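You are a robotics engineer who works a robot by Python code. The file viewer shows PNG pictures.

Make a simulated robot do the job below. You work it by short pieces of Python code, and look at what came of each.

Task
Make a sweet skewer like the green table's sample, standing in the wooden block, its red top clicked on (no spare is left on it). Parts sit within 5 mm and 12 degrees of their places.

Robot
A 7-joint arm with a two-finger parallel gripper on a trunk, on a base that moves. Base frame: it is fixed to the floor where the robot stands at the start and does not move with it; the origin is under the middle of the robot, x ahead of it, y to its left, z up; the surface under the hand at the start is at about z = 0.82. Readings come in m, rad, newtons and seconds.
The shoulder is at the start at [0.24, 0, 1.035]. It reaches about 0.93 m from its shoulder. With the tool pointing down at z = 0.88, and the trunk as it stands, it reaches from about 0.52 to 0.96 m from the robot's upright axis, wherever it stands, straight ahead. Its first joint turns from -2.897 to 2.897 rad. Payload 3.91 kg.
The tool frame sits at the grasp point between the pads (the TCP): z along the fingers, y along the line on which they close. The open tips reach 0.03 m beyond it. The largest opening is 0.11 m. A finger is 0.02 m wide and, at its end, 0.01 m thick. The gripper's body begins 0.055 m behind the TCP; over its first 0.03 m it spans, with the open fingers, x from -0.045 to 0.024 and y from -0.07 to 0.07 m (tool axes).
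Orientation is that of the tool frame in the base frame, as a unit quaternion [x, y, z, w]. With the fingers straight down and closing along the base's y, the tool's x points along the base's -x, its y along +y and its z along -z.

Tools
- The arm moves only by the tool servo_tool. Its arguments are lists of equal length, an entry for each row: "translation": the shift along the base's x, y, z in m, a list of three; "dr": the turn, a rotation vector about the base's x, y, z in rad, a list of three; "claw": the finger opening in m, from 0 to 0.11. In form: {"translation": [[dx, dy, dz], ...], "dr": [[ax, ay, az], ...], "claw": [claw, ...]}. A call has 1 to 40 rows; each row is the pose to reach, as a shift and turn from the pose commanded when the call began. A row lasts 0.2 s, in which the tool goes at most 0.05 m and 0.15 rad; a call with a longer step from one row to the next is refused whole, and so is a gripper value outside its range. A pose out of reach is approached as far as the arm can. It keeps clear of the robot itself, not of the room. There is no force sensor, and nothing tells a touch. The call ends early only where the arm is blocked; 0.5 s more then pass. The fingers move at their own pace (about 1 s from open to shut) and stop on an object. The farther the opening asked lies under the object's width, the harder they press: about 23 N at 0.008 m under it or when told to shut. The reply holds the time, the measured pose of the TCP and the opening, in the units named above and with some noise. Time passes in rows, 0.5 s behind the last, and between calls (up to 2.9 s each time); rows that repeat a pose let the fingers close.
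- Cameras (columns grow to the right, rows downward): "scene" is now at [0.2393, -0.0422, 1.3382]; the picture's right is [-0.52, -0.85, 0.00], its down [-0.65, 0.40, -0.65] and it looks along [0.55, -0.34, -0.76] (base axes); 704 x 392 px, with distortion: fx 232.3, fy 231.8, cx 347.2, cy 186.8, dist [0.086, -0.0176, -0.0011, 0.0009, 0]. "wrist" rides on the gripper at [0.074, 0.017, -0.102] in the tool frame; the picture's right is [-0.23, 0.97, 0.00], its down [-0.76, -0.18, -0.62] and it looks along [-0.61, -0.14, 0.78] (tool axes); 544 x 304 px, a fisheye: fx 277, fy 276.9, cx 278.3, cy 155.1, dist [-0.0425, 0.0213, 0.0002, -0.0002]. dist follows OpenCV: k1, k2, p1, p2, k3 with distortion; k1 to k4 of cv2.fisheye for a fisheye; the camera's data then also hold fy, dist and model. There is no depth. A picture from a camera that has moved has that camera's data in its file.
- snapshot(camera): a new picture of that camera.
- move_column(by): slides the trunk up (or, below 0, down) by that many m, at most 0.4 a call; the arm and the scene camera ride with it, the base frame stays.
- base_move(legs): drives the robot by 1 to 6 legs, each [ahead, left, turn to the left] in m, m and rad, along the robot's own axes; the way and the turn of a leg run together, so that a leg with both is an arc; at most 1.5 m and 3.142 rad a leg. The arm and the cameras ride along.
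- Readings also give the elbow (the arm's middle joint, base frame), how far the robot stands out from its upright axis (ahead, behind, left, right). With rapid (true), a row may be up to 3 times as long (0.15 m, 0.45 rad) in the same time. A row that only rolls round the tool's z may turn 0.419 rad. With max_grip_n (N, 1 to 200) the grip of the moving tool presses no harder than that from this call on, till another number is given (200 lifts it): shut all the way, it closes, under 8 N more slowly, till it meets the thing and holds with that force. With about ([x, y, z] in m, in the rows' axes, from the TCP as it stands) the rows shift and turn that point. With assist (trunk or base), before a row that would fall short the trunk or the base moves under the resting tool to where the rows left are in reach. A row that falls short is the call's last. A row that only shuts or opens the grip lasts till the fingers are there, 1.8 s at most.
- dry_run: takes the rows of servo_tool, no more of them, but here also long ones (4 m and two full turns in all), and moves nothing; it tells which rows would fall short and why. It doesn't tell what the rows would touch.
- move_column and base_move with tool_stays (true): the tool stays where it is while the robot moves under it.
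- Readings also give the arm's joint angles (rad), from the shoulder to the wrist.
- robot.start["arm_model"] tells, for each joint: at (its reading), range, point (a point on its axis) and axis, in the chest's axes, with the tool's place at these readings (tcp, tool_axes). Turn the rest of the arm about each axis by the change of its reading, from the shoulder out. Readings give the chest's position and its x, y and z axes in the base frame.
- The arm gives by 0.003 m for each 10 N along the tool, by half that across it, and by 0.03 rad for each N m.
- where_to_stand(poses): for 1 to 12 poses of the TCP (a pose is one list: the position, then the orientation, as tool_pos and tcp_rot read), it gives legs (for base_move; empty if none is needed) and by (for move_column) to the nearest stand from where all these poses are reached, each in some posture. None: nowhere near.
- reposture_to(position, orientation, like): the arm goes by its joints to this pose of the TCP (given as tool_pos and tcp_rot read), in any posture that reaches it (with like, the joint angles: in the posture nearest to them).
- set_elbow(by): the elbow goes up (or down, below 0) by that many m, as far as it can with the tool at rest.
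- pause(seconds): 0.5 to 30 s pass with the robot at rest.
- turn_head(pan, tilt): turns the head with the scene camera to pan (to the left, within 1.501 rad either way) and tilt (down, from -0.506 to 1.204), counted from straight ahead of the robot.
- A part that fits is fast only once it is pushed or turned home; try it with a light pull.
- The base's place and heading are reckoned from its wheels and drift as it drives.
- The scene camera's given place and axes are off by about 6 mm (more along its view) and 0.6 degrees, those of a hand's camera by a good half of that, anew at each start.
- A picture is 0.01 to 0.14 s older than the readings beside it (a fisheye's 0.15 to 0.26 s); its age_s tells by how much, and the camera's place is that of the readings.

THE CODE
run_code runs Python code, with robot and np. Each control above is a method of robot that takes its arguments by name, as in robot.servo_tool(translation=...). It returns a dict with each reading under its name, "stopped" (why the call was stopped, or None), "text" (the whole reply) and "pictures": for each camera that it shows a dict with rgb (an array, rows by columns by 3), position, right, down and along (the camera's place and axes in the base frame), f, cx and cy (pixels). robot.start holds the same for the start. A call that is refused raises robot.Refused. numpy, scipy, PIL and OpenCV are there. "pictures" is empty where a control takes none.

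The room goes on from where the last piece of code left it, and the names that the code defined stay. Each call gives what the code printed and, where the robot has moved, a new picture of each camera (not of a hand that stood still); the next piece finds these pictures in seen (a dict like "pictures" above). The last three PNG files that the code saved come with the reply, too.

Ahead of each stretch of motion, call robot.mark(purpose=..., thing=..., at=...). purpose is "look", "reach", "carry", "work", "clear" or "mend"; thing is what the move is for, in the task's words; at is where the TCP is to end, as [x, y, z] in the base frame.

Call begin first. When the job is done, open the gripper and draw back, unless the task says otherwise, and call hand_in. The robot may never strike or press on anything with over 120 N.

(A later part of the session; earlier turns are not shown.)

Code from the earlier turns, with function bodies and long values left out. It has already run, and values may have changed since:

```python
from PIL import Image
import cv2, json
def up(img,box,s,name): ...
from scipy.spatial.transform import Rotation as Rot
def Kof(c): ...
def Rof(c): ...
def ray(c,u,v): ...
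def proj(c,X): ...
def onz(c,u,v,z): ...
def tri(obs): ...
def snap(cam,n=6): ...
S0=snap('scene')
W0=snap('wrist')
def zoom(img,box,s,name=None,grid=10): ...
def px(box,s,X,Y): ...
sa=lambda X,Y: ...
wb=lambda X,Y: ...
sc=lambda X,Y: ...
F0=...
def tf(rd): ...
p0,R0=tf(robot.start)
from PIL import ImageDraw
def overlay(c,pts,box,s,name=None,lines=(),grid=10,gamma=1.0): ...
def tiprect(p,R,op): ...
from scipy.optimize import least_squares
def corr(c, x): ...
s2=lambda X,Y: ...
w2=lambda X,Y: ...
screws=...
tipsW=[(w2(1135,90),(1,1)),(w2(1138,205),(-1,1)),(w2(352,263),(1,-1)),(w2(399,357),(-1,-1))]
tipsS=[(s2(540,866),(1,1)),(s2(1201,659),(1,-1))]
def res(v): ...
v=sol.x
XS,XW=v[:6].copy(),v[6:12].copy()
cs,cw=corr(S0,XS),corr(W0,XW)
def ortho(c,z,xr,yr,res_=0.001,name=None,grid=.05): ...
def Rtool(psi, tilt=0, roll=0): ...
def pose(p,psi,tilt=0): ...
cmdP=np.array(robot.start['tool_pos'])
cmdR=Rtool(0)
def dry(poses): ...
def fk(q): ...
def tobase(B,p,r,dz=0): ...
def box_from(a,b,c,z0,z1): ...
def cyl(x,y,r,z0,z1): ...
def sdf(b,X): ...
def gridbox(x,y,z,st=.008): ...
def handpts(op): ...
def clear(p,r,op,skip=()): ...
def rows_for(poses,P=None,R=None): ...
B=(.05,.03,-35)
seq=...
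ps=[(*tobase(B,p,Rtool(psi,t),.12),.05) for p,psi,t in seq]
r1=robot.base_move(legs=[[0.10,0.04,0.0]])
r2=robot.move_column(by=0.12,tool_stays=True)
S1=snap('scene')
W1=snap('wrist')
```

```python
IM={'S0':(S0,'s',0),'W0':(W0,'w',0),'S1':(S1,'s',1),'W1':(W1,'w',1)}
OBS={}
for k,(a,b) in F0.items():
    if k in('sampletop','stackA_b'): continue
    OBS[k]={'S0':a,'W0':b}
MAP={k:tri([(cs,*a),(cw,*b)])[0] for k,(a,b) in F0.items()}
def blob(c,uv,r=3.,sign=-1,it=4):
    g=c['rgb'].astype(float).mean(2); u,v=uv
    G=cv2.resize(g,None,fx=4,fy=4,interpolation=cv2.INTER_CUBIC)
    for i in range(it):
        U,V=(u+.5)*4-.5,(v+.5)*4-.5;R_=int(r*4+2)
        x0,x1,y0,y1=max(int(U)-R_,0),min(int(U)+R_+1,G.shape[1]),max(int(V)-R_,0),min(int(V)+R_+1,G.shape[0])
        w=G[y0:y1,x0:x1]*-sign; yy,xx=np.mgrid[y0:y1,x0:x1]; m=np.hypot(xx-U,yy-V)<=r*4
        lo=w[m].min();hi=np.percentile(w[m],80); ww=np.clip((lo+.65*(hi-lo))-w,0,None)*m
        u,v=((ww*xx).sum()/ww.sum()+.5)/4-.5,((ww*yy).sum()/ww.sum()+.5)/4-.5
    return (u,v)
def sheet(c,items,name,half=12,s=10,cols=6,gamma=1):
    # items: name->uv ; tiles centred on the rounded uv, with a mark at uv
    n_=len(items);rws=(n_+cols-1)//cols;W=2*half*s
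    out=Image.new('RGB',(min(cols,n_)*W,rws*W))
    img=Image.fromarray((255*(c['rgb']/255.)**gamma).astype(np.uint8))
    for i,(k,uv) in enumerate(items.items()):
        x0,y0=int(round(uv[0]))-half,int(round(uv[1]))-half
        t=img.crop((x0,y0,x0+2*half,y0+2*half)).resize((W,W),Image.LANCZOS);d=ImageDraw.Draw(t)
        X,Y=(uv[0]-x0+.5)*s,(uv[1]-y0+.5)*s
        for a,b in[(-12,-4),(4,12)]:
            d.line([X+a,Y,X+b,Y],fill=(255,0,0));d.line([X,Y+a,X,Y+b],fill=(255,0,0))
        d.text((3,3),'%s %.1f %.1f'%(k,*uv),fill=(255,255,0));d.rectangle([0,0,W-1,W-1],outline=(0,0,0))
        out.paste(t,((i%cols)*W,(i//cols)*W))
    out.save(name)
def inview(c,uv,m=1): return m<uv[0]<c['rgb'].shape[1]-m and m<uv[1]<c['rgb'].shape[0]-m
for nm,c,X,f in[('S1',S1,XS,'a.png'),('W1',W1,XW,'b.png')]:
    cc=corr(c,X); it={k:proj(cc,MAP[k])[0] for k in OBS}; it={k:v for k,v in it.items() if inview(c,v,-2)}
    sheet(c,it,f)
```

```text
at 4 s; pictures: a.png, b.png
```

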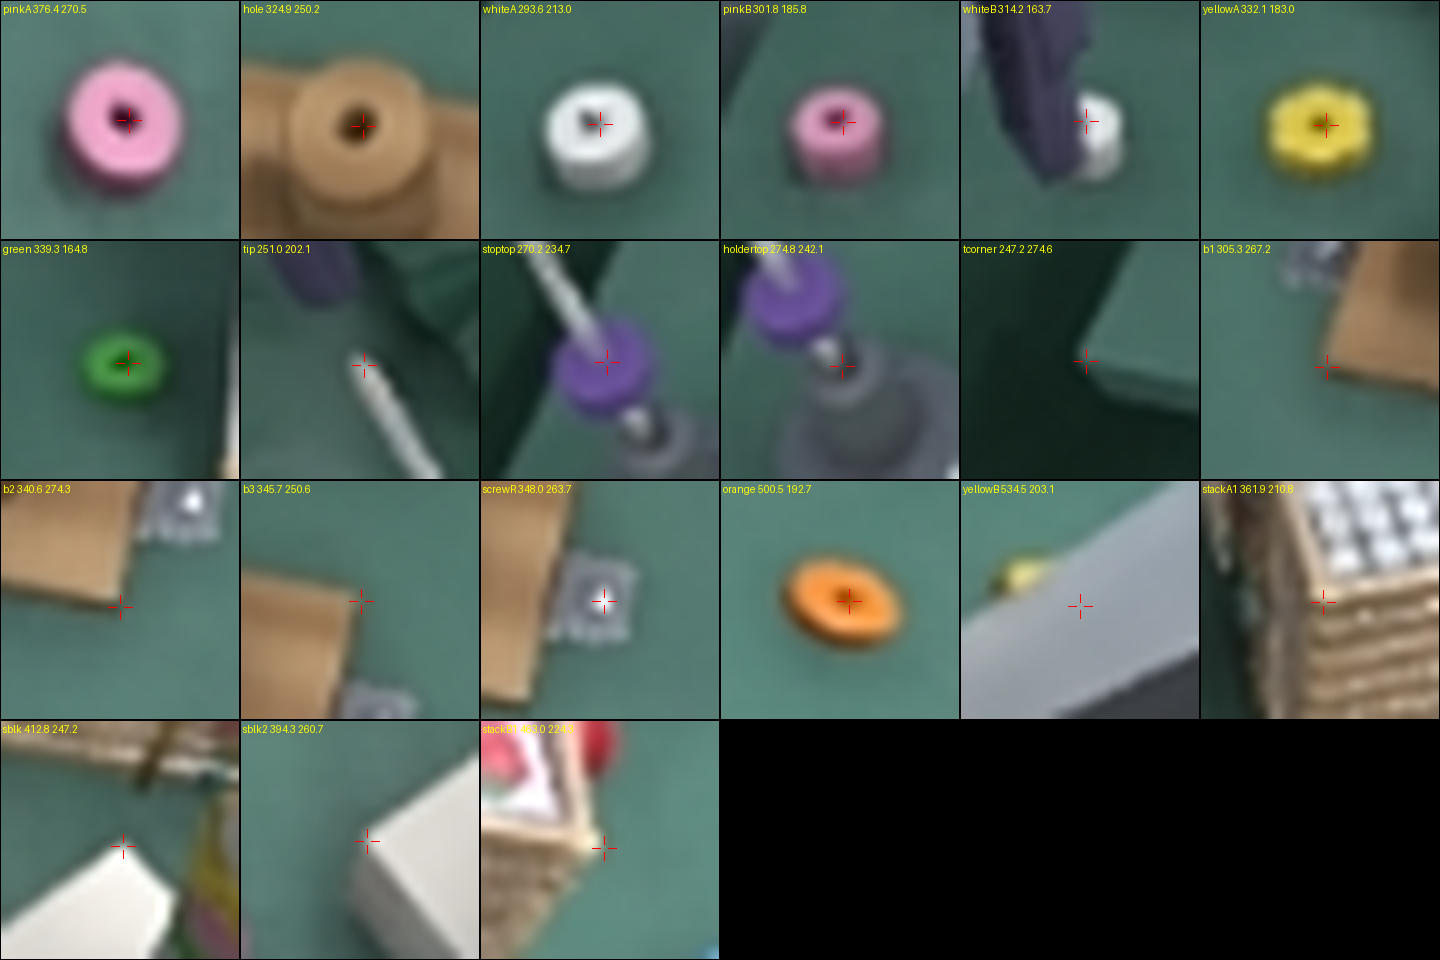

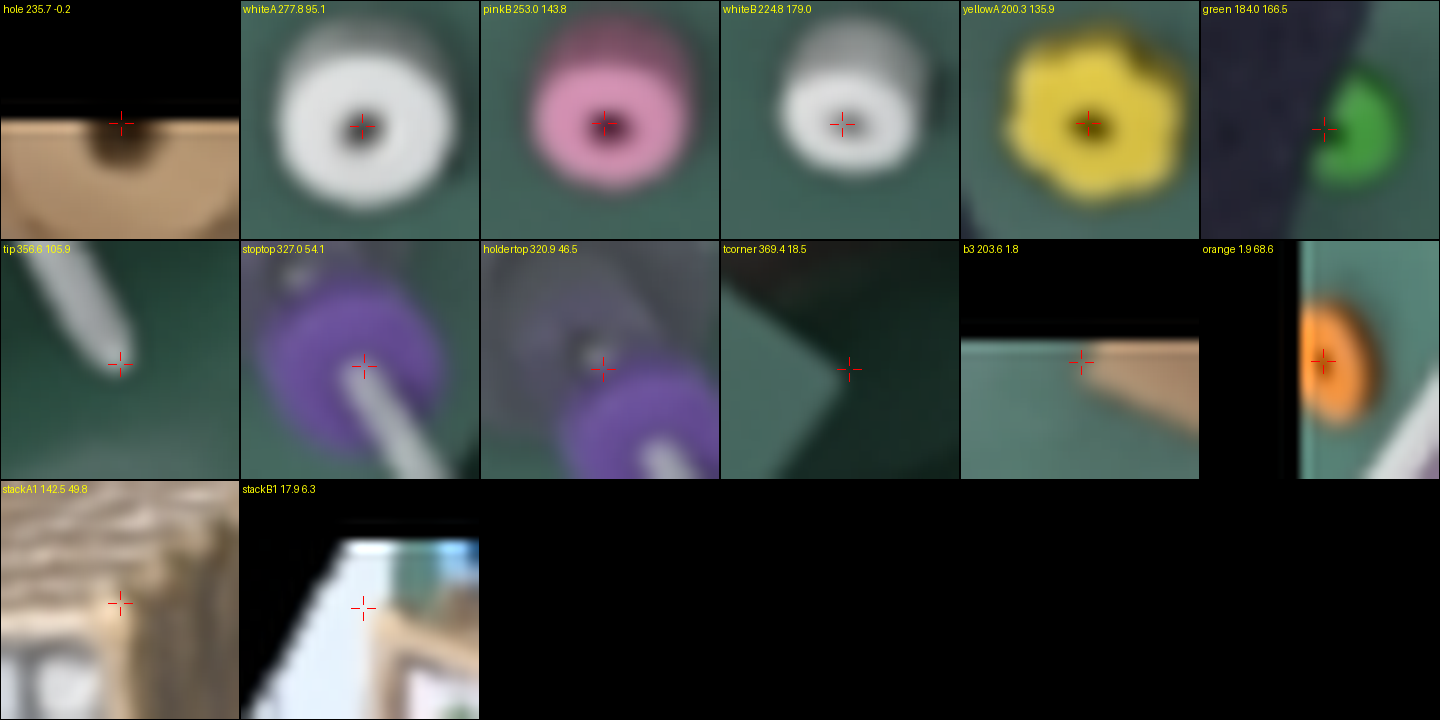

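```python
from scipy.spatial.transform import Slerp
cmdP=np.array([0.6467,-0.0596,1.1735]); cmdR=Rtool(0); cmdC=0.11
LOG=[]
def plan(wps,vmax=.04,wmax=.14,ease=True,blend=.04,minrows=1):
    """wps: list of (pos,Rotation,claw). One flowing path with rounded corners."""
    Ps=[cmdP]+[np.array(w[0],float) for w in wps];Rs=[cmdR]+[w[1] for w in wps];Cs=[cmdC]+[w[2] for w in wps]
    L=np.array([max(np.linalg.norm(Ps[i+1]-Ps[i])/vmax,(Rs[i+1]*Rs[i].inv()).magnitude()/wmax,1e-3) for i in range(len(wps))])
    T=np.r_[0,np.cumsum(L)];sl=Slerp(T,Rot.concatenate(Rs));Pa=np.array(Ps)
    N=T[-1]
    if ease and N>2:
        n_=int(np.ceil(N+1.5));w=np.ones(n_);w[0]=.55;w[-1]=.3;w[-2]=.65
    else: n_=max(int(np.ceil(N)),minrows);w=np.ones(n_)
    ts=np.minimum(np.cumsum(w)/w.sum()*N,N)
    pos=lambda t:np.array([np.interp(t,T,Pa[:,k]) for k in range(3)])
    out=[]
    for t in ts:
        h=min(blend/vmax,t,N-t)
        p=np.mean([pos(t+d) for d in np.linspace(-h,h,7)],0)
        out.append((p,sl(t),float(np.interp(t,T,Cs))))
    out[-1]=(Ps[-1],Rs[-1],Cs[-1])
    return out
def check(rows,skip=(),extra=None):
    cl=[clear(p,r,c,skip) for p,r,c in rows]; i=int(np.argmin([c[0] for c in cl]))
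    return len(rows),'min clearance',cl[i],'row',i,dry(rows)['text']
def run(rows,**kw):
    global cmdP,cmdR,cmdC
    r=robot.servo_tool(**rows_for(rows),**kw)
    cmdP,cmdR,cmdC=np.array(rows[-1][0],float),rows[-1][1],rows[-1][2]
    p,R=tf(r);e=p-cmdP;er=(Rot.from_matrix(R)*cmdR.inv()).as_rotvec()
    LOG.append((cmdP.copy(),cmdR,r))
    print('t',r['clock'],'stopped',r['stopped'],'pos',p,'err mm',(e*1000).round(1),'rot err',er.round(4),'open',r['opening'],'\n  q',r['joint angles'],'elbow',r['elbow'],'trunk',r['trunk travel left (down, up)'])
    if r['stopped']: print(r['text'])
    return r
rows=plan([([.703,.001,1.10],Rtool(120),.04)])
print(check(rows,skip=('skewer',)))
robot.mark(purpose='reach',thing='skewer stick',at=[0.702,0.0,1.02])
r=run(rows)
print(r['text'])
W2=snap('wrist');S2=snap('scene')
zoom(W2['rgb'],(0,0,544,304),3,'b.png',grid=50)
```

```text
(17, 'min clearance', (0.2, 'holder'), 'row', 16, 'every row is in reach')
t 8.2 stopped None pos [0.7044 0.0022 1.0998] err mm [ 1.4  1.2 -0.2] rot err [0.002  0.0035 0.0017] open 0.0442 
  q [-1.068, 1.909, 1.293, 2.18, 1.134, 1.595, -0.117] elbow [0.5331, 0.3171, 1.2814] trunk [-0.67, 0.012]
clock: 8.2
tool_pos: [0.7044, 0.0022, 1.0998]
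tcp_rot: [0.866, -0.499, -0.002, 0.0]
opening: 0.0442
joint angles: [-1.068, 1.909, 1.293, 2.18, 1.134, 1.595, -0.117]
elbow: [0.5331, 0.3171, 1.2814]
joints allow a turn about the tool's z of: [3.142, -2.967]
trunk travel left (down, up): [-0.67, 0.012]
robot x, y, heading: [0.1023, 0.0363, -0.001]
stands out: [0.664, 0.34, 0.346, 0.34]
chest position: [0.2414, 0.0395, 1.1539]
chest axes: [[1.0, 0.0008, 0.0], [-0.0008, 1.0, 0.0001], [0.0, -0.0001, 1.0]]
head pan, tilt: [-0.546, 0.866]
at 8 s; pictures: scene, wrist, b.png
```

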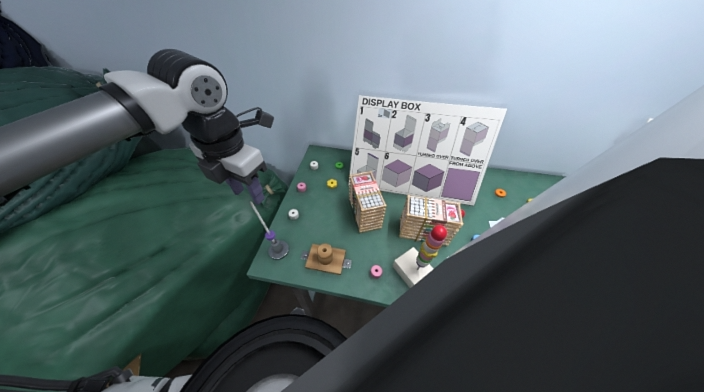

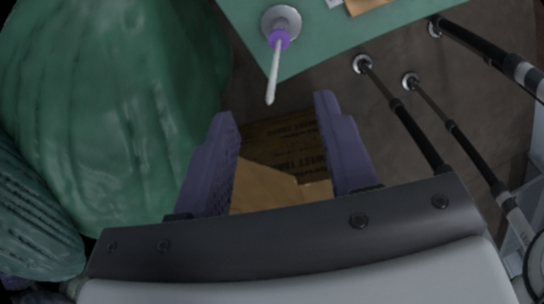

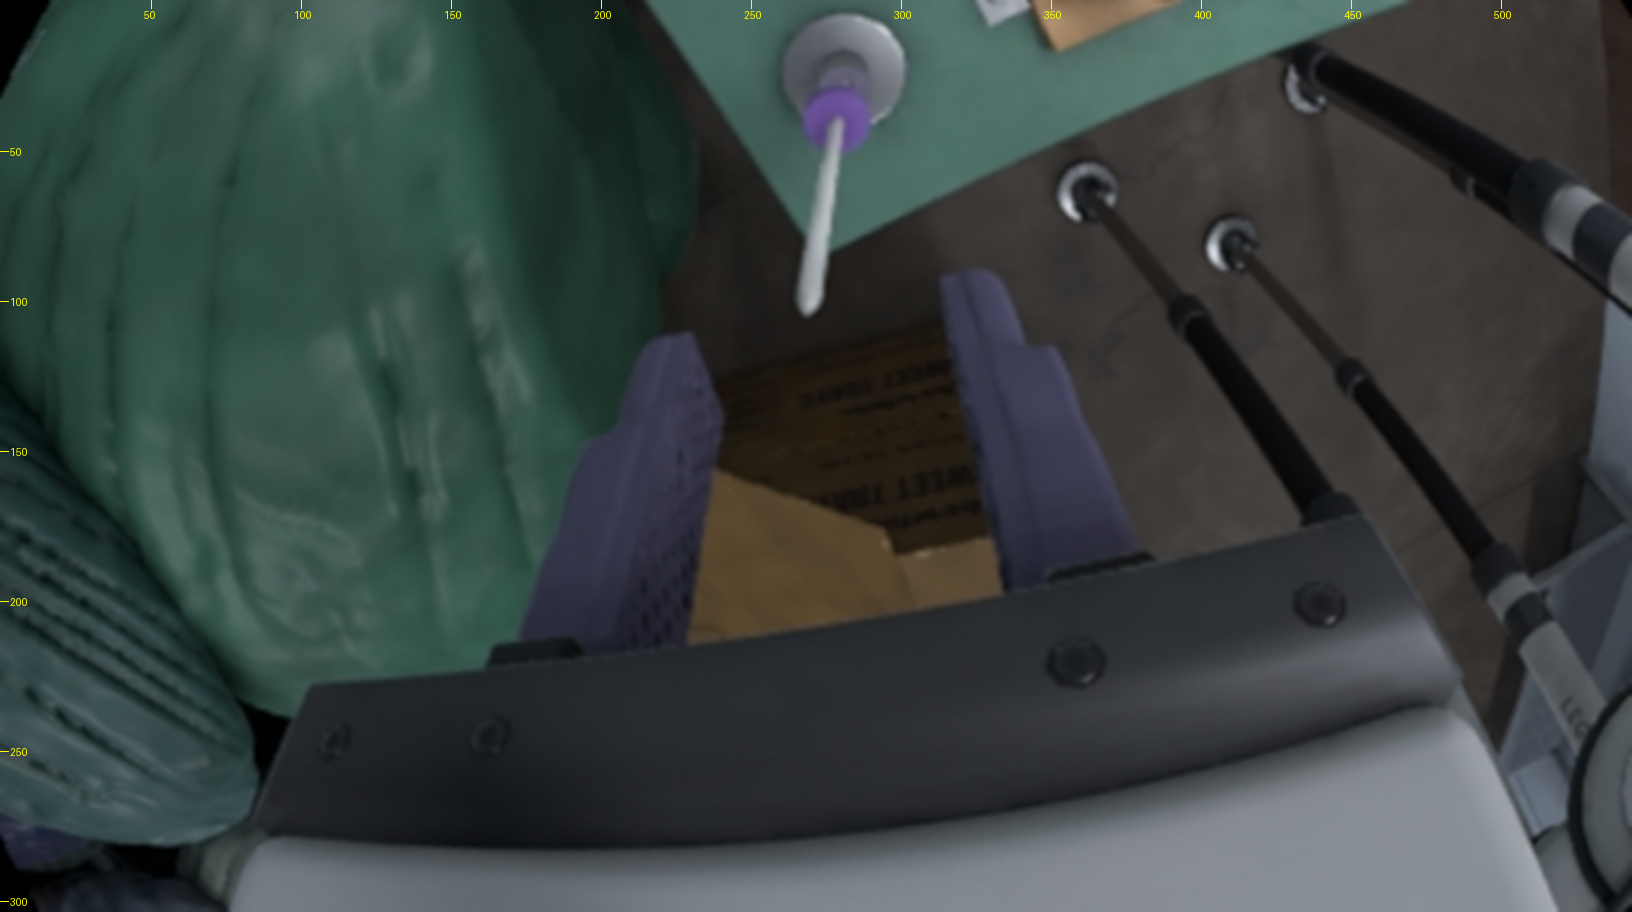

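```python
IM['W2']=(W2,'w',1);IM['S2']=(S2,'s',1)
c2=corr(W2,XW)
for q in[(362,64),(410,81),(435,28),(444,170),(500,190),(540,270),(540,85)]:
    print(q,[onz(c2,*q,z).round(2) for z in(0,.3,.6,.8)])
zoom((255*(W2['rgb']/255.)**.6).astype(np.uint8),(330,0,544,304),4,'a.png',grid=20)
overlay(c2,[MAP[k] for k in('tip','stoptop','holdertop','tcorner','b1')],(230,0,370,120),9,'b.png')
zoom((255*(S2['rgb']/255.)**.6).astype(np.uint8),(0,0,352,392),3,'c.png',grid=50)
```

```text
(362, 64) [array([ 0.22,  0.21, -0.  ]), array([0.35, 0.14, 0.3 ]), array([0.48, 0.07, 0.6 ]), array([0.56, 0.02, 0.8 ])]
(410, 81) [array([-0.06,  0.2 ,  0.  ]), array([0.14, 0.13, 0.3 ]), array([0.33, 0.06, 0.6 ]), array([0.47, 0.02, 0.8 ])]
(435, 28) [array([-0.05, -0.11,  0.  ]), array([ 0.14, -0.1 ,  0.3 ]), array([ 0.34, -0.09,  0.6 ]), array([ 0.47, -0.09,  0.8 ])]
(444, 170) [array([-0.68,  0.65,  0.  ]), array([-0.33,  0.47,  0.3 ]), array([0.02, 0.29, 0.6 ]), array([0.26, 0.17, 0.8 ])]
(500, 190) [array([-1.52,  0.67,  0.  ]), array([-0.96,  0.49,  0.3 ]), array([-0.39,  0.3 ,  0.6 ]), array([-0.02,  0.18,  0.8 ])]
(540, 270) [array([-6.17,  2.35,  0.  ]), array([-4.45,  1.75,  0.3 ]), array([-2.72,  1.14,  0.6 ]), array([-1.57,  0.74,  0.8 ])]
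(540, 85) [array([-1.08, -0.23,  0.  ]), array([-0.63, -0.19,  0.3 ]), array([-0.17, -0.15,  0.6 ]), array([ 0.13, -0.13,  0.8 ])]
at 8 s; pictures: a.png, b.png, c.png
```

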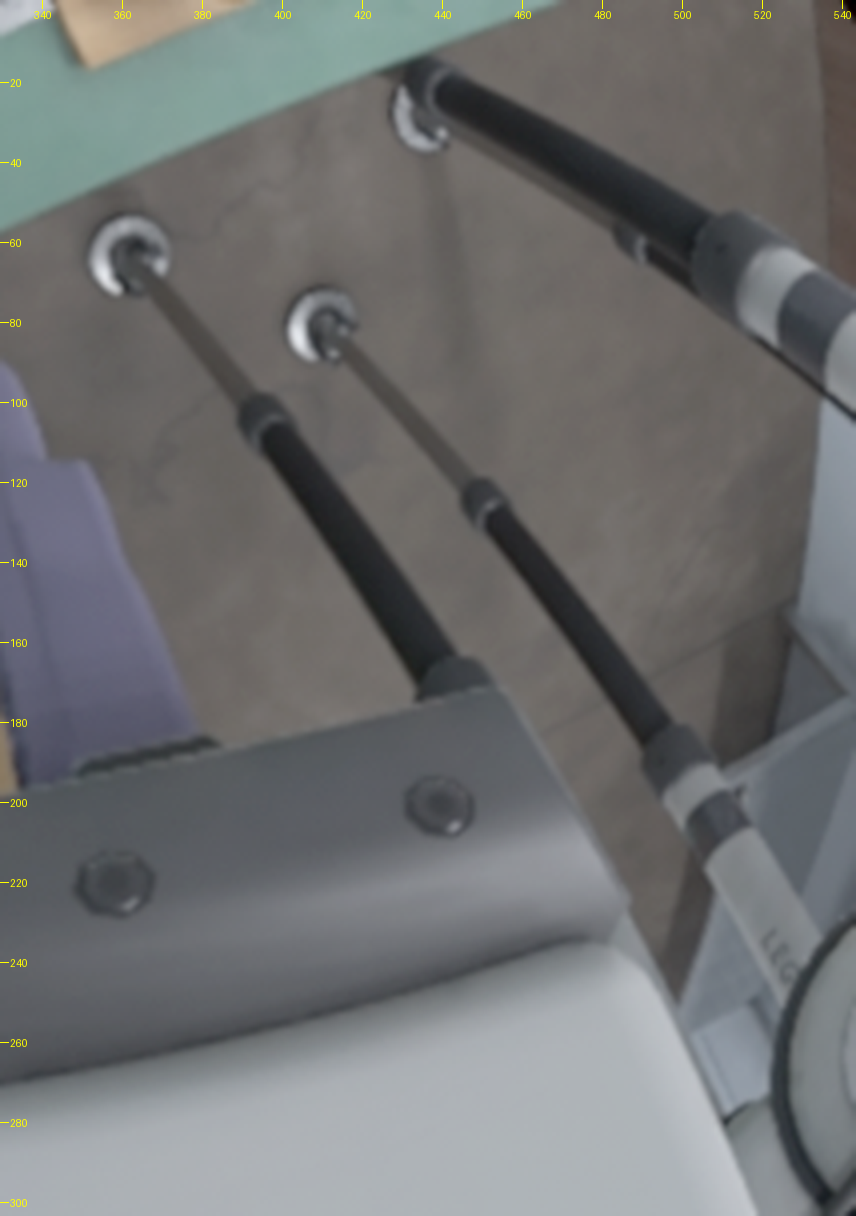

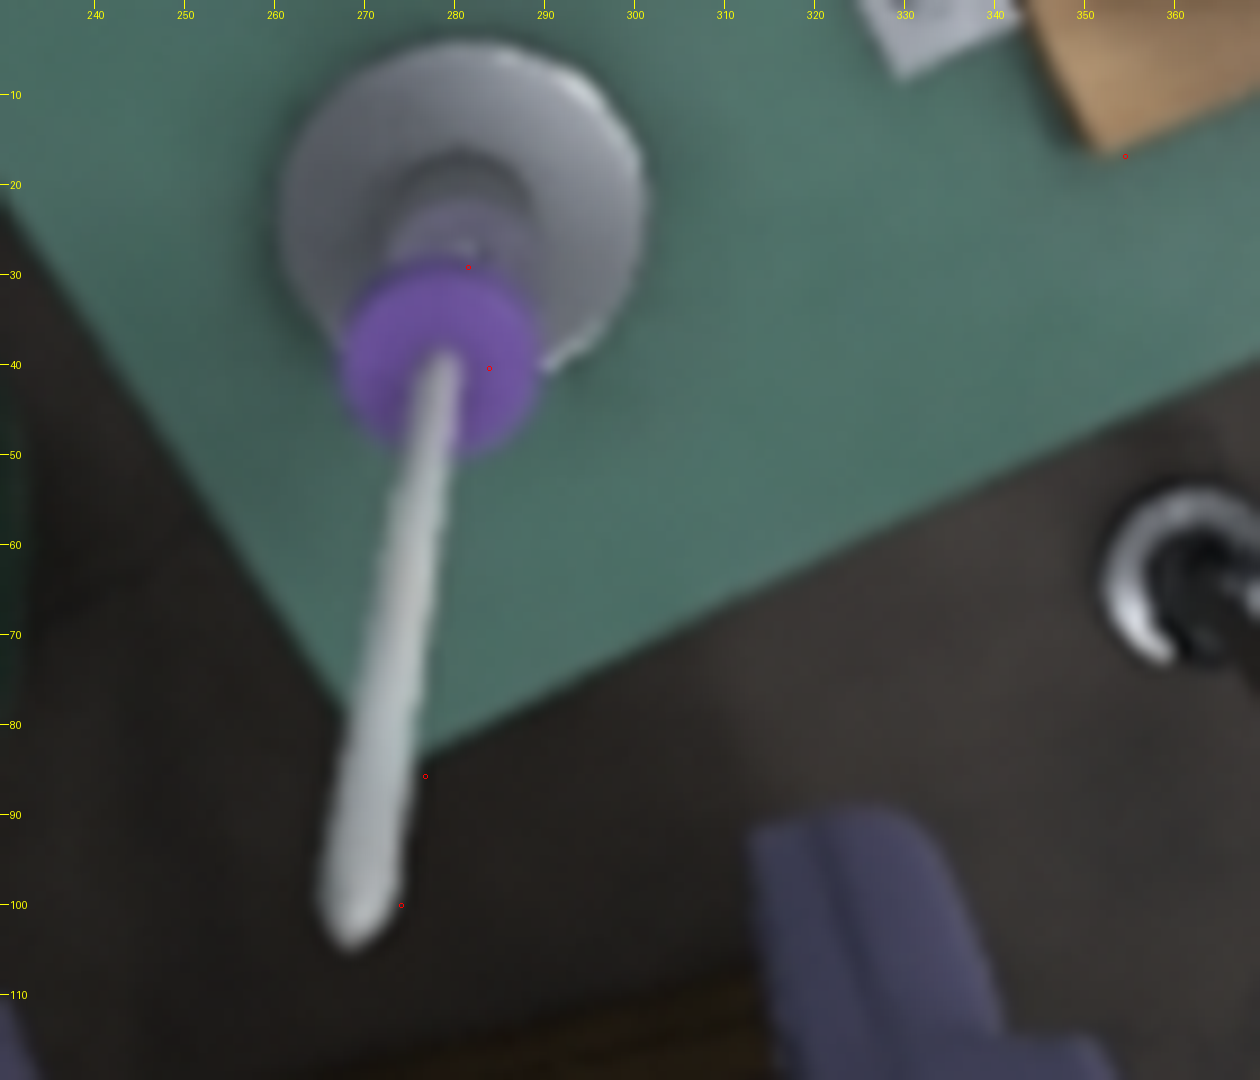

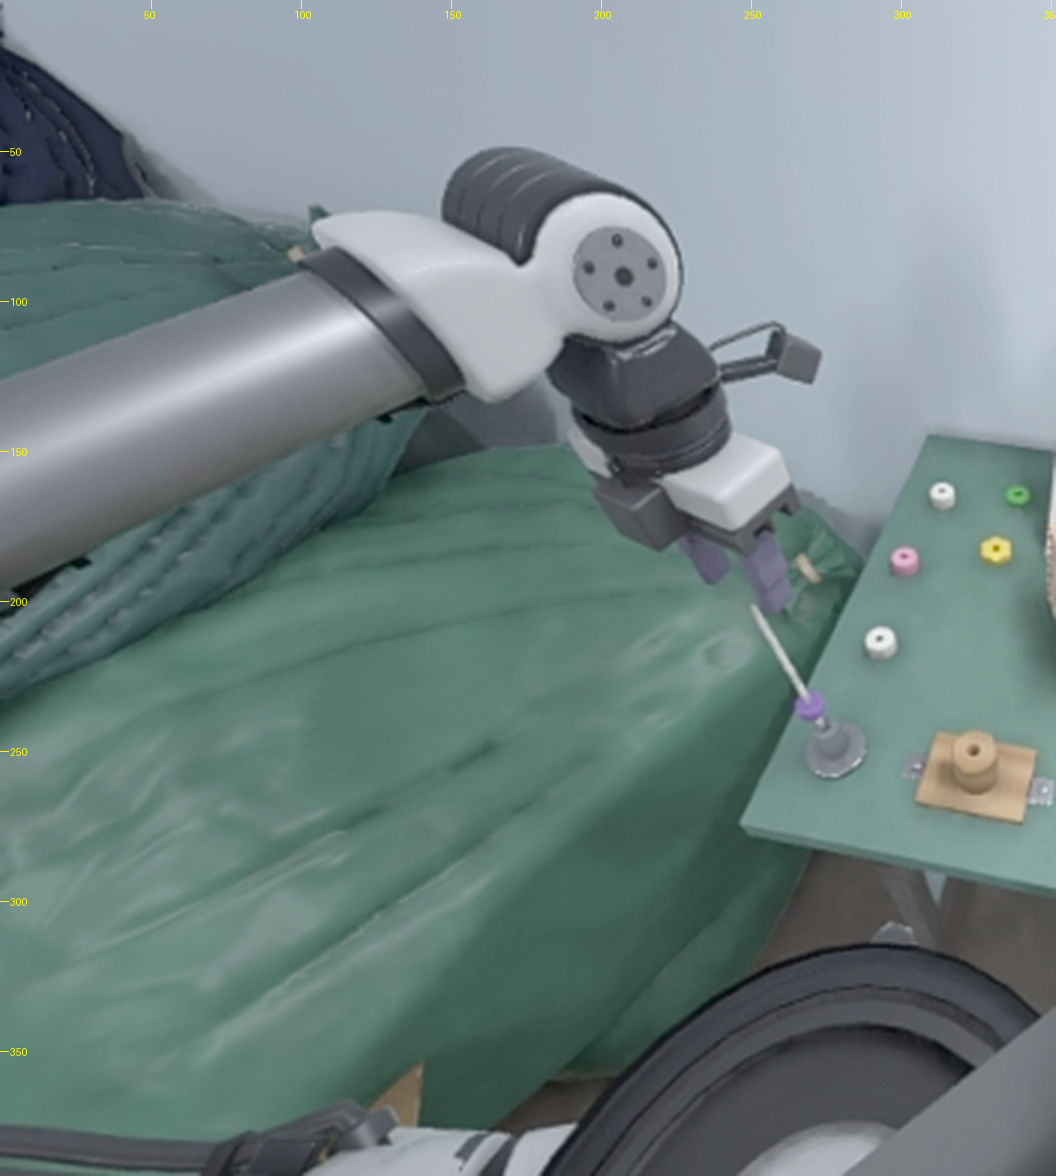

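```python
def cam_of(name,XS_,XW_,dimg=None,dst=None):
    c,typ,st=IM[name]
    d=corr(c,XW_ if typ=='w' else XS_)
    if dimg is not None:
        # noise of the reading: a shift, and a turn about the TCP (wrist) or the camera (scene)
        R=Rot.from_rotvec(dimg[3:]).as_matrix()
        piv=np.array(c['position'])+(Rof(c)@PIV if typ=='w' else 0)
        d['position']=piv+R@(d['position']-piv)+dimg[:3]
        for k in('right','down','along'): d[k]=R@d[k]
    if dst is not None:
        R=Rot.from_euler('z',dst[2]).as_matrix();piv=np.array([.1,.04,0])
        d['position']=piv+R@(d['position']-piv)+[dst[0],dst[1],0]
        for k in('right','down','along'): d[k]=R@d[k]
    return d
PIV=Rof(W0).T@(p0-W0['position'])
print([ (tf(r_)[1].T@(w['position']-tf(r_)[0])) for r_,w in[(robot.start,W0),(r2,W1),(r,W2)]], [(tf(r_)[1].T@Rof(w)).round(4) for r_,w in[(robot.start,W0),(r2,W1),(r,W2)]])
holes=['pinkA','hole','whiteA','pinkB','whiteB','yellowA','green','orange','yellowB']
for nm in('S0','W0'):
    for k in holes:
        b=blob(IM[nm][0],OBS[k][nm],r=(3.5 if nm=='W0' else 2.5)*(1.3 if k=='hole' else 1))
        print(nm,k,(np.array(b)-OBS[k][nm]).round(2),end=';')
def add(nm,ks,rad,cam):
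    for k in ks: OBS.setdefault(k,{})[nm]=blob(IM[nm][0],proj(cam,MAP[k])[0],r=rad*(1.3 if k=='hole' else 1))
add('S1',['pinkA','hole','whiteA','pinkB','yellowA','green','orange'],2.3,corr(S1,XS))
add('S2',['pinkA','hole','whiteA','pinkB','whiteB','yellowA','green','orange'],2.3,corr(S2,XS))
add('W1',['whiteA','pinkB','whiteB','yellowA'],3.5,corr(W1,XW))
def tile(uv,X,Y,half=12,s=10): return (round(uv[0])-half+(X%(2*half*s))/s-.5, round(uv[1])-half+(Y%(2*half*s))/s-.5)
OBS['tip']['S1']=tile((251,202.1),358,357);OBS['tcorner']['S1']=tile((247.2,274.6),1079,358);OBS['b1']['S1']=tile((305.3,267.2),1324,366);OBS['b2']['S1']=tile((340.6,274.3),118,604);OBS['b3']['S1']=tile((345.7,250.6),358,598);OBS['sblk']['S1']=tile((412.8,247.2),122,842);OBS['sblk2']['S1']=tile((394.3,260.7),362,840)
OBS['tip']['W1']=tile((356.6,105.9),120,370);OBS['tcorner']['W1']=tile((369.4,18.5),846,371);OBS['stoptop']['W1']=tile((327,54.1),357,374);OBS['stoptop']['S1']=tile((270.2,234.7),602,358)
w3=lambda X,Y:px((230,0),9,X,Y)
OBS['tip']['W2']=w3(350,944);OBS['stoptop']['W2']=w3(441,371);OBS['b1']['W2']=w3(1101,157)
OBS['hbase']={'W2':w3(463,214),'W0':wb(973,519),'S0':sa(440,742),'W1':(948/3-.5,116/3-.5)}
MAP['hbase']=np.array([.7,-.003,.825])
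EQZ=[('whiteA','whiteB',.0004),('pinkA','pinkB',.0004),('yellowA','yellowB',.0004),('green','orange',.001),('b1','b2',.0004),('b1','b3',.0004),('sblk','sblk2',.0004)]
SIG={}
GV=v[12:18].copy()
DIMG={};DST={0:np.zeros(3)}
def BA(ref=1,verbose=True,skip=()):
    global XS,XW,GV
    ims=[n_ for n_ in IM if any(n_ in o for o in OBS.values())]; sts=sorted({IM[n_][2] for n_ in ims}-{ref})
    ks=[k for k in OBS if len(OBS[k])>=2 and k not in skip]; ki={k:i for i,k in enumerate(ks)}
    per={n_:[k for k in ks if n_ in OBS[k]] for n_ in ims}
    idx={n_:[ki[k] for k in per[n_]] for n_ in ims}; uv={n_:np.array([OBS[k][n_] for k in per[n_]]).reshape(-1,2) for n_ in ims}
    sg={n_:np.array([SIG.get((k,n_),SIG.get(k,.3)) for k in per[n_]])[:,None] for n_ in ims}
    a=18;b=a+6*len(ims);c_=b+3*len(sts)
    def un(v): return v[:6],v[6:12],v[12:18],dict(zip(ims,v[a:b].reshape(-1,6))),dict(zip(sts,v[b:c_].reshape(-1,3))),v[c_:].reshape(-1,3)
    def f(v):
        xs,xw,g,di,ds,X=un(v);r=[]
        for n_ in ims:
            if not idx[n_]: continue
            cm=cam_of(n_,xs,xw,di[n_],ds.get(IM[n_][2]))
            r.append(((proj(cm,X[idx[n_]])-uv[n_])/sg[n_]).ravel())
        sx,sz,y0,y1,hw,zt=g
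        Ts=np.array([[sx,s_*(y0,y1)[i],sz] for _,_,s_,i in screws]);Tw=np.array([[i*hw,j*.055,zt] for _,(i,j) in tipsW]);Tq=np.array([[i*hw,j*.055,zt] for _,(i,j) in tipsS])
        cwt=corr(WT,xw); cs0=cam_of('S0',xs,xw,di['S0']); cw0=cam_of('W0',xs,xw,di['W0'])
        Rw=Rof(cw0)@Rof(cwt).T; toW=lambda T:(T-cwt['position'])@Rw.T+cw0['position']
        r+=[((proj(cwt,Ts)-[s_[1] for s_ in screws])/.7).ravel(),((proj(cs0,toW(Ts))-[s_[0] for s_ in screws])/.5).ravel(),((proj(cwt,Tw)-[t[0] for t in tipsW])/1.).ravel(),((proj(cs0,toW(Tq))-[t[0] for t in tipsS])/2.).ravel(),[(hw-.01)/.001,(zt-.03)/.0007]]
        r.append([(X[ki[p]][2]-X[ki[q]][2])/s_ for p,q,s_ in EQZ if p in ki and q in ki]+[(X[ki['tcorner']][2]-.82)/.005])
        r+=[xs[:3]/[.006,.006,.01],xs[3:]/.0105,xw[:3]/.0035,xw[3:]/.006]
        for n_ in ims: r.append(di[n_]/([.0008]*3+[.002]*3))
        for s_ in sts: r.append(ds[s_]/[.004,.004,.008])
        return np.concatenate(r)
    v0=np.r_[XS,XW,GV,np.concatenate([DIMG.get(n_,np.zeros(6)) for n_ in ims]),np.concatenate([DST.get(s_,np.zeros(3)) for s_ in sts]),np.concatenate([MAP[k] for k in ks])]
    s=least_squares(f,v0,loss='soft_l1',f_scale=2,x_scale=.001)
    XS,XW,GV,di,ds,X=un(s.x.copy());DIMG.update(di);DST.clear();DST.update(ds);MAP.update(dict(zip(ks,X)))
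    sd=np.sqrt(np.diag(np.linalg.inv(s.jac.T@s.jac)))
    print('cost',round(s.cost,1),'XS',XS,'XW',XW,'sd',sd[6:12],'G',GV,'stands',ds)
    if verbose:
        for k in ks:
            e={n_:(proj(CAM(n_),MAP[k])[0]-OBS[k][n_]) for n_ in OBS[k]}
            print(k,MAP[k],(sd[c_:].reshape(-1,3)[ki[k]]*1000).round(1),{n_:x.round(1).tolist() for n_,x in e.items() if np.abs(x).max()>.6})
        print({n_:(di[n_]*1000).round(1).tolist() for n_ in ims if IM[n_][1]=='w'})
def CAM(n_): return cam_of(n_,XS,XW,DIMG.get(n_),DST.get(IM[n_][2]))
# nominal wrist camera in the tool frame
WT=dict(W0);Rm=Rot.from_matrix([tf(r_)[1].T@Rof(w) for r_,w in[(robot.start,W0),(r2,W1),(r,W2)]]).mean().as_matrix()
WT['position']=np.array([.0738,.0172,-.1021]);WT['right'],WT['down'],WT['along']=Rm.T
SIG.update({'stoptop':.6,'holdertop':.7,'hbase':.5,'tip':.4,'stackA1':.7,'stackB1':.7,'screwR':.7})
BA()
```

```text
[array([ 0.073 ,  0.0189, -0.1025]), array([ 0.0736,  0.0173, -0.1023]), array([ 0.0741,  0.0175, -0.1037])] [array([[-0.2277, -0.7613, -0.607 ],
       [ 0.9737, -0.1776, -0.1427],
       [ 0.0008, -0.6237,  0.7817]]), array([[-0.2257, -0.7615, -0.6075],
       [ 0.9742, -0.1755, -0.1419],
       [ 0.0014, -0.6239,  0.7815]]), array([[-0.2274, -0.7622, -0.6059],
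       [ 0.9738, -0.1768, -0.143 ],
       [ 0.0018, -0.6226,  0.7825]])]
S0 pinkA [0.08 0.08];S0 hole [-0.01  0.18];S0 whiteA [-0.02  0.13];S0 pinkB [ 0.05 -0.03];S0 whiteB [-0.22 -4.07];S0 yellowA [-0.07  0.03];S0 green [ 0.21 -0.01];S0 orange [-0.11  0.04];S0 yellowB [-0.08  0.12];W0 pinkA [-0.08 -0.03];W0 hole [-0.17 -0.19];W0 whiteA [0.05 0.15];W0 pinkB [0.08 0.3 ];W0 whiteB [-0.05  0.2 ];W0 yellowA [0.15 0.16];W0 green [-0.07  0.23];W0 orange [ 4.08 -0.87];W0 yellowB [0.04 0.82];cost 24.1 XS [ 0.004  -0.0016  0.0045 -0.0012  0.0128  0.0112] XW [ 0.0014 -0.0023  0.0026 -0.002   0.0038  0.0081] sd [0.0004 0.0006 0.001  0.0024 0.0027 0.0023] G [ 0.0224 -0.0618  0.0456  0.0251  0.009   0.0299] stands {0: array([ 0.0005, -0.0005,  0.002 ])}
pinkA [ 0.4973 -0.1985  0.8401] [1.5 1.5 3.2] {}
hole [ 0.6017 -0.1032  0.8802] [1.4 1.  3.3] {}
whiteA [ 0.7824 -0.0857  0.8417] [1.9 1.  3.4] {}
pinkB [ 0.8742 -0.1565  0.8401] [2.3 1.5 3.2] {}
whiteB [ 0.9484 -0.2426  0.8417] [3.1 2.1 3.4] {}
yellowA [ 0.8342 -0.2552  0.8332] [2.4 2.  3.6] {}
green [ 0.9072 -0.3287  0.8258] [4.  3.  4.5] {}
tip [0.7073 0.0057 1.0511] [0.7 0.8 1.5] {}
stoptop [0.701  0.0007 0.9129] [0.9 0.9 2.6] {}
holdertop [ 0.7022 -0.0009  0.8676] [4.4 1.6 6.8] {}
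tcorner [0.6797 0.094  0.8214] [1.3 1.2 3. ] {}
b1 [ 0.6106 -0.0436  0.8284] [0.9 0.8 2.9] {}
b2 [ 0.5432 -0.115   0.8284] [1.2 1.1 2.9] {}
b3 [ 0.5924 -0.1619  0.8284] [1.1 1.3 2.9] {}
screwR [ 0.5587 -0.1487  0.8224] [2.3 1.8 6.5] {}
orange [ 0.4971 -0.7213  0.8256] [2.9 6.4 4.4] {}
yellowB [ 0.4139 -0.7617  0.8332] [3.2 6.3 3.6] {}
stackA1 [ 0.6184 -0.2293  0.9448] [2.9 2.7 5.3] {}
sblk [ 0.4917 -0.3172  0.8584] [1.7 2.3 3. ] {}
sblk2 [ 0.4888 -0.2485  0.8584] [1.6 1.8 3. ] {}
stackB1 [ 0.4516 -0.4203  0.9448] [2.3 4.4 4.1] {}
hbase [ 0.698  -0.0023  0.8266] [1.  0.9 3.5] {}
{'W0': [0.0, -0.1, 0.1, -0.9, 0.6, 1.2], 'W1': [-0.2, 0.7, 0.4, 0.4, -0.7, -0.5], 'W2': [0.2, -0.5, -0.5, 0.5, -0.4, -0.1]}
at 8 s; pictures: none, as the robot has not moved
```

```python
rows=plan([([.6985,-.002,1.02],Rtool(130),.04)],vmax=.03)
rows+=[(rows[-1][0],rows[-1][1],0.0)]
r=run(rows)
W3=snap('wrist');IM['W3']=(W3,'w',1)
zoom(W3['rgb'],(180,0,380,230),5,'b.png',grid=20)
```

```text
t 10.5 stopped None pos [ 0.6996 -0.0014  1.02  ] err mm [1.1 0.6 0. ] rot err [-0.     -0.      0.0035] open 0.0042 
  q [-1.052, 1.859, 1.487, 2.269, 1.297, 1.45, -0.34] elbow [0.5414, 0.322, 1.2602] trunk [-0.67, 0.012]
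at 11 s; pictures: scene, wrist, b.png
```

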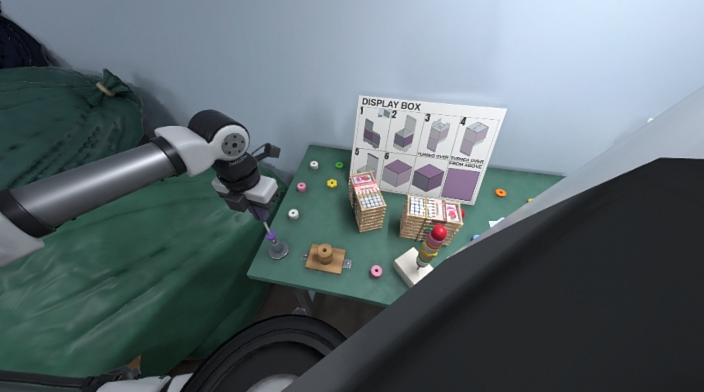

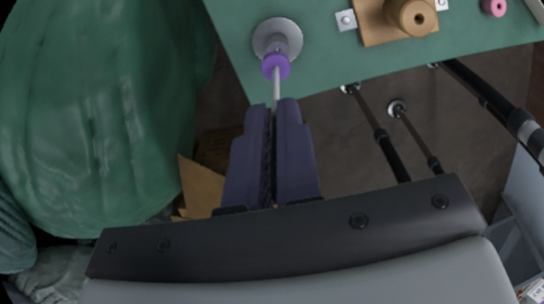

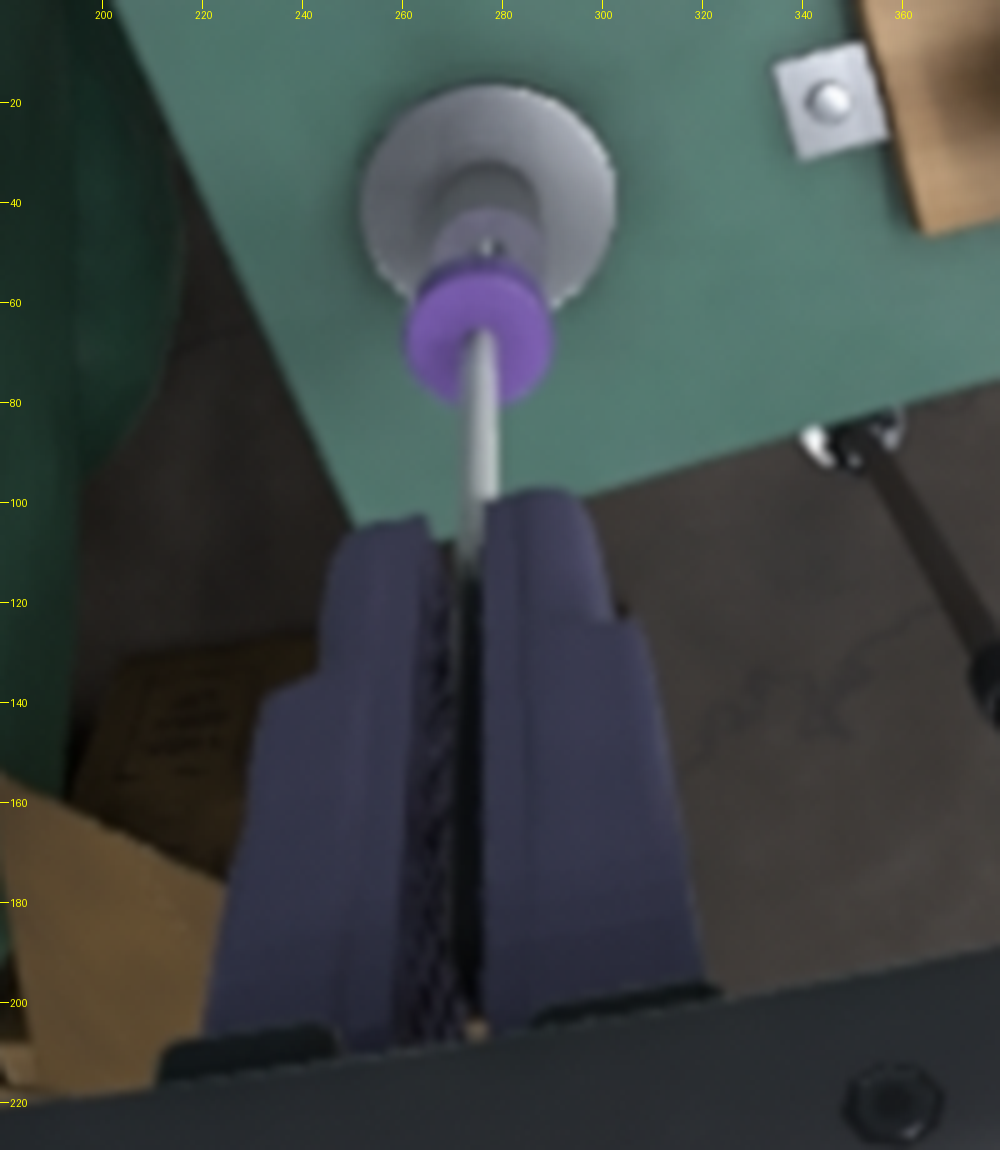

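```python
c3=CAM('W3')
OBS['hole']['W3']=blob(W3,proj(c3,MAP['hole'])[0],r=8);OBS['pinkA']['W3']=blob(W3,proj(c3,MAP['pinkA'])[0],r=4)
w4=lambda X,Y:px((180,0),5,X,Y)
OBS['hbase']['W3']=w4(488,203);OBS['b1']['W3']=w4(924,237)
BA(verbose=False);print(MAP['hole'],MAP['hbase'],{k:(proj(CAM('W3'),MAP[k])[0]-OBS[k]['W3']).round(1) for k in OBS if 'W3' in OBS[k]})
def tcp_of(n_):
    cm=CAM(n_);ct=corr(WT,XW);R=Rof(cm)@Rof(ct).T
    return cm['position']-R@ct['position'],Rot.from_matrix(R)
print([tcp_of(n_)[0] for n_ in('W1','W2','W3')])
H=MAP['hole']
robot.mark(purpose='carry',thing='skewer stick',at=[float(H[0]),float(H[1]),1.035])
rows=plan([([.6985,-.002,1.08],Rtool(130),0),([.69,-.012,1.10],Rtool(135),0),([H[0]-.001,H[1]-.0006,1.092],Rtool(180),0)],vmax=.025,blend=.012)
print(check(rows,skip=('skewer',)))
for p,r_,c in rows: print(p)
```

```text
cost 25.6 XS [ 0.004  -0.0015  0.0043 -0.0017  0.0125  0.0114] XW [ 0.0013 -0.0023  0.0024 -0.0016  0.0045  0.0079] sd [0.0004 0.0006 0.0009 0.0024 0.0026 0.0023] G [ 0.0225 -0.0619  0.0457  0.0251  0.009   0.0299] stands {0: array([ 0.0004, -0.0002,  0.0018])}
[ 0.6018 -0.1027  0.8793] [ 0.6977 -0.0019  0.8262] {'pinkA': array([-0. , -0.1]), 'hole': array([ 0.1, -0.1]), 'b1': array([-0., -0.]), 'hbase': array([-0.1,  0.1])}
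[array([ 0.6476, -0.0579,  1.1734]), array([0.7045, 0.0017, 1.1009]), array([ 0.7001, -0.0018,  1.0206])]
(11, 'min clearance', (0.133, 'holder'), 'row', 0, 'every row is in reach')
[ 0.6985 -0.002   1.033 ]
[ 0.6985 -0.002   1.0566]
[ 0.6972 -0.0035  1.0796]
[ 0.6891 -0.0127  1.0969]
[ 0.6751 -0.0273  1.0987]
[ 0.6601 -0.0426  1.0973]
[ 0.6451 -0.058   1.096 ]
[ 0.6301 -0.0733  1.0946]
[ 0.6151 -0.0887  1.0933]
[ 0.6053 -0.0987  1.0924]
[ 0.6008 -0.1033  1.092 ]
at 11 s; pictures: scene, wrist
```

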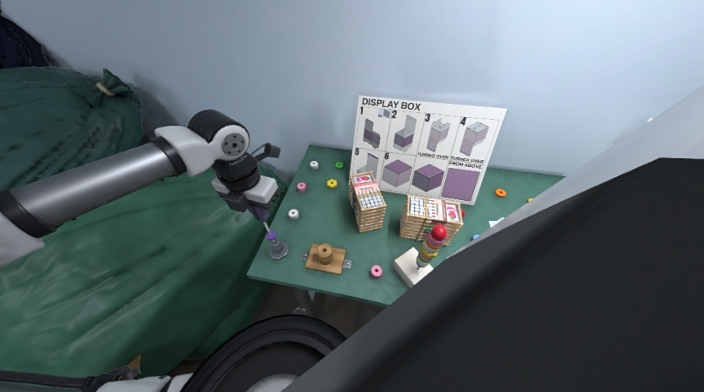

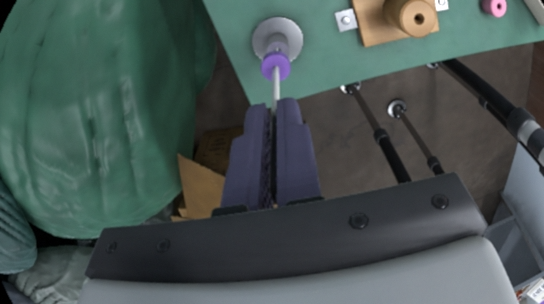

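```python
r=run(rows)
W4=snap('wrist');IM['W4']=(W4,'w',1);S4=snap('scene');IM['S4']=(S4,'s',1)
overlay(CAM('W4'),[MAP['hole']],(230,0,330,120),9,'a.png')
overlay(CAM('S4'),[MAP['hole']],(285,190,365,280),12,'b.png')
zoom(W4['rgb'],(0,0,544,304),3,'c.png',grid=50)
```

```text
t 13.2 stopped None pos [ 0.6011 -0.1024  1.0917] err mm [ 0.3  0.9 -0.3] rot err [-0.004  0.002  0.   ] open 0.0043 
  q [-0.798, 1.881, 1.203, 2.396, 1.094, 1.576, -1.655] elbow [0.5981, 0.2602, 1.2772] trunk [-0.67, 0.012]
at 13 s; pictures: scene, wrist, a.png, b.png, c.png
```

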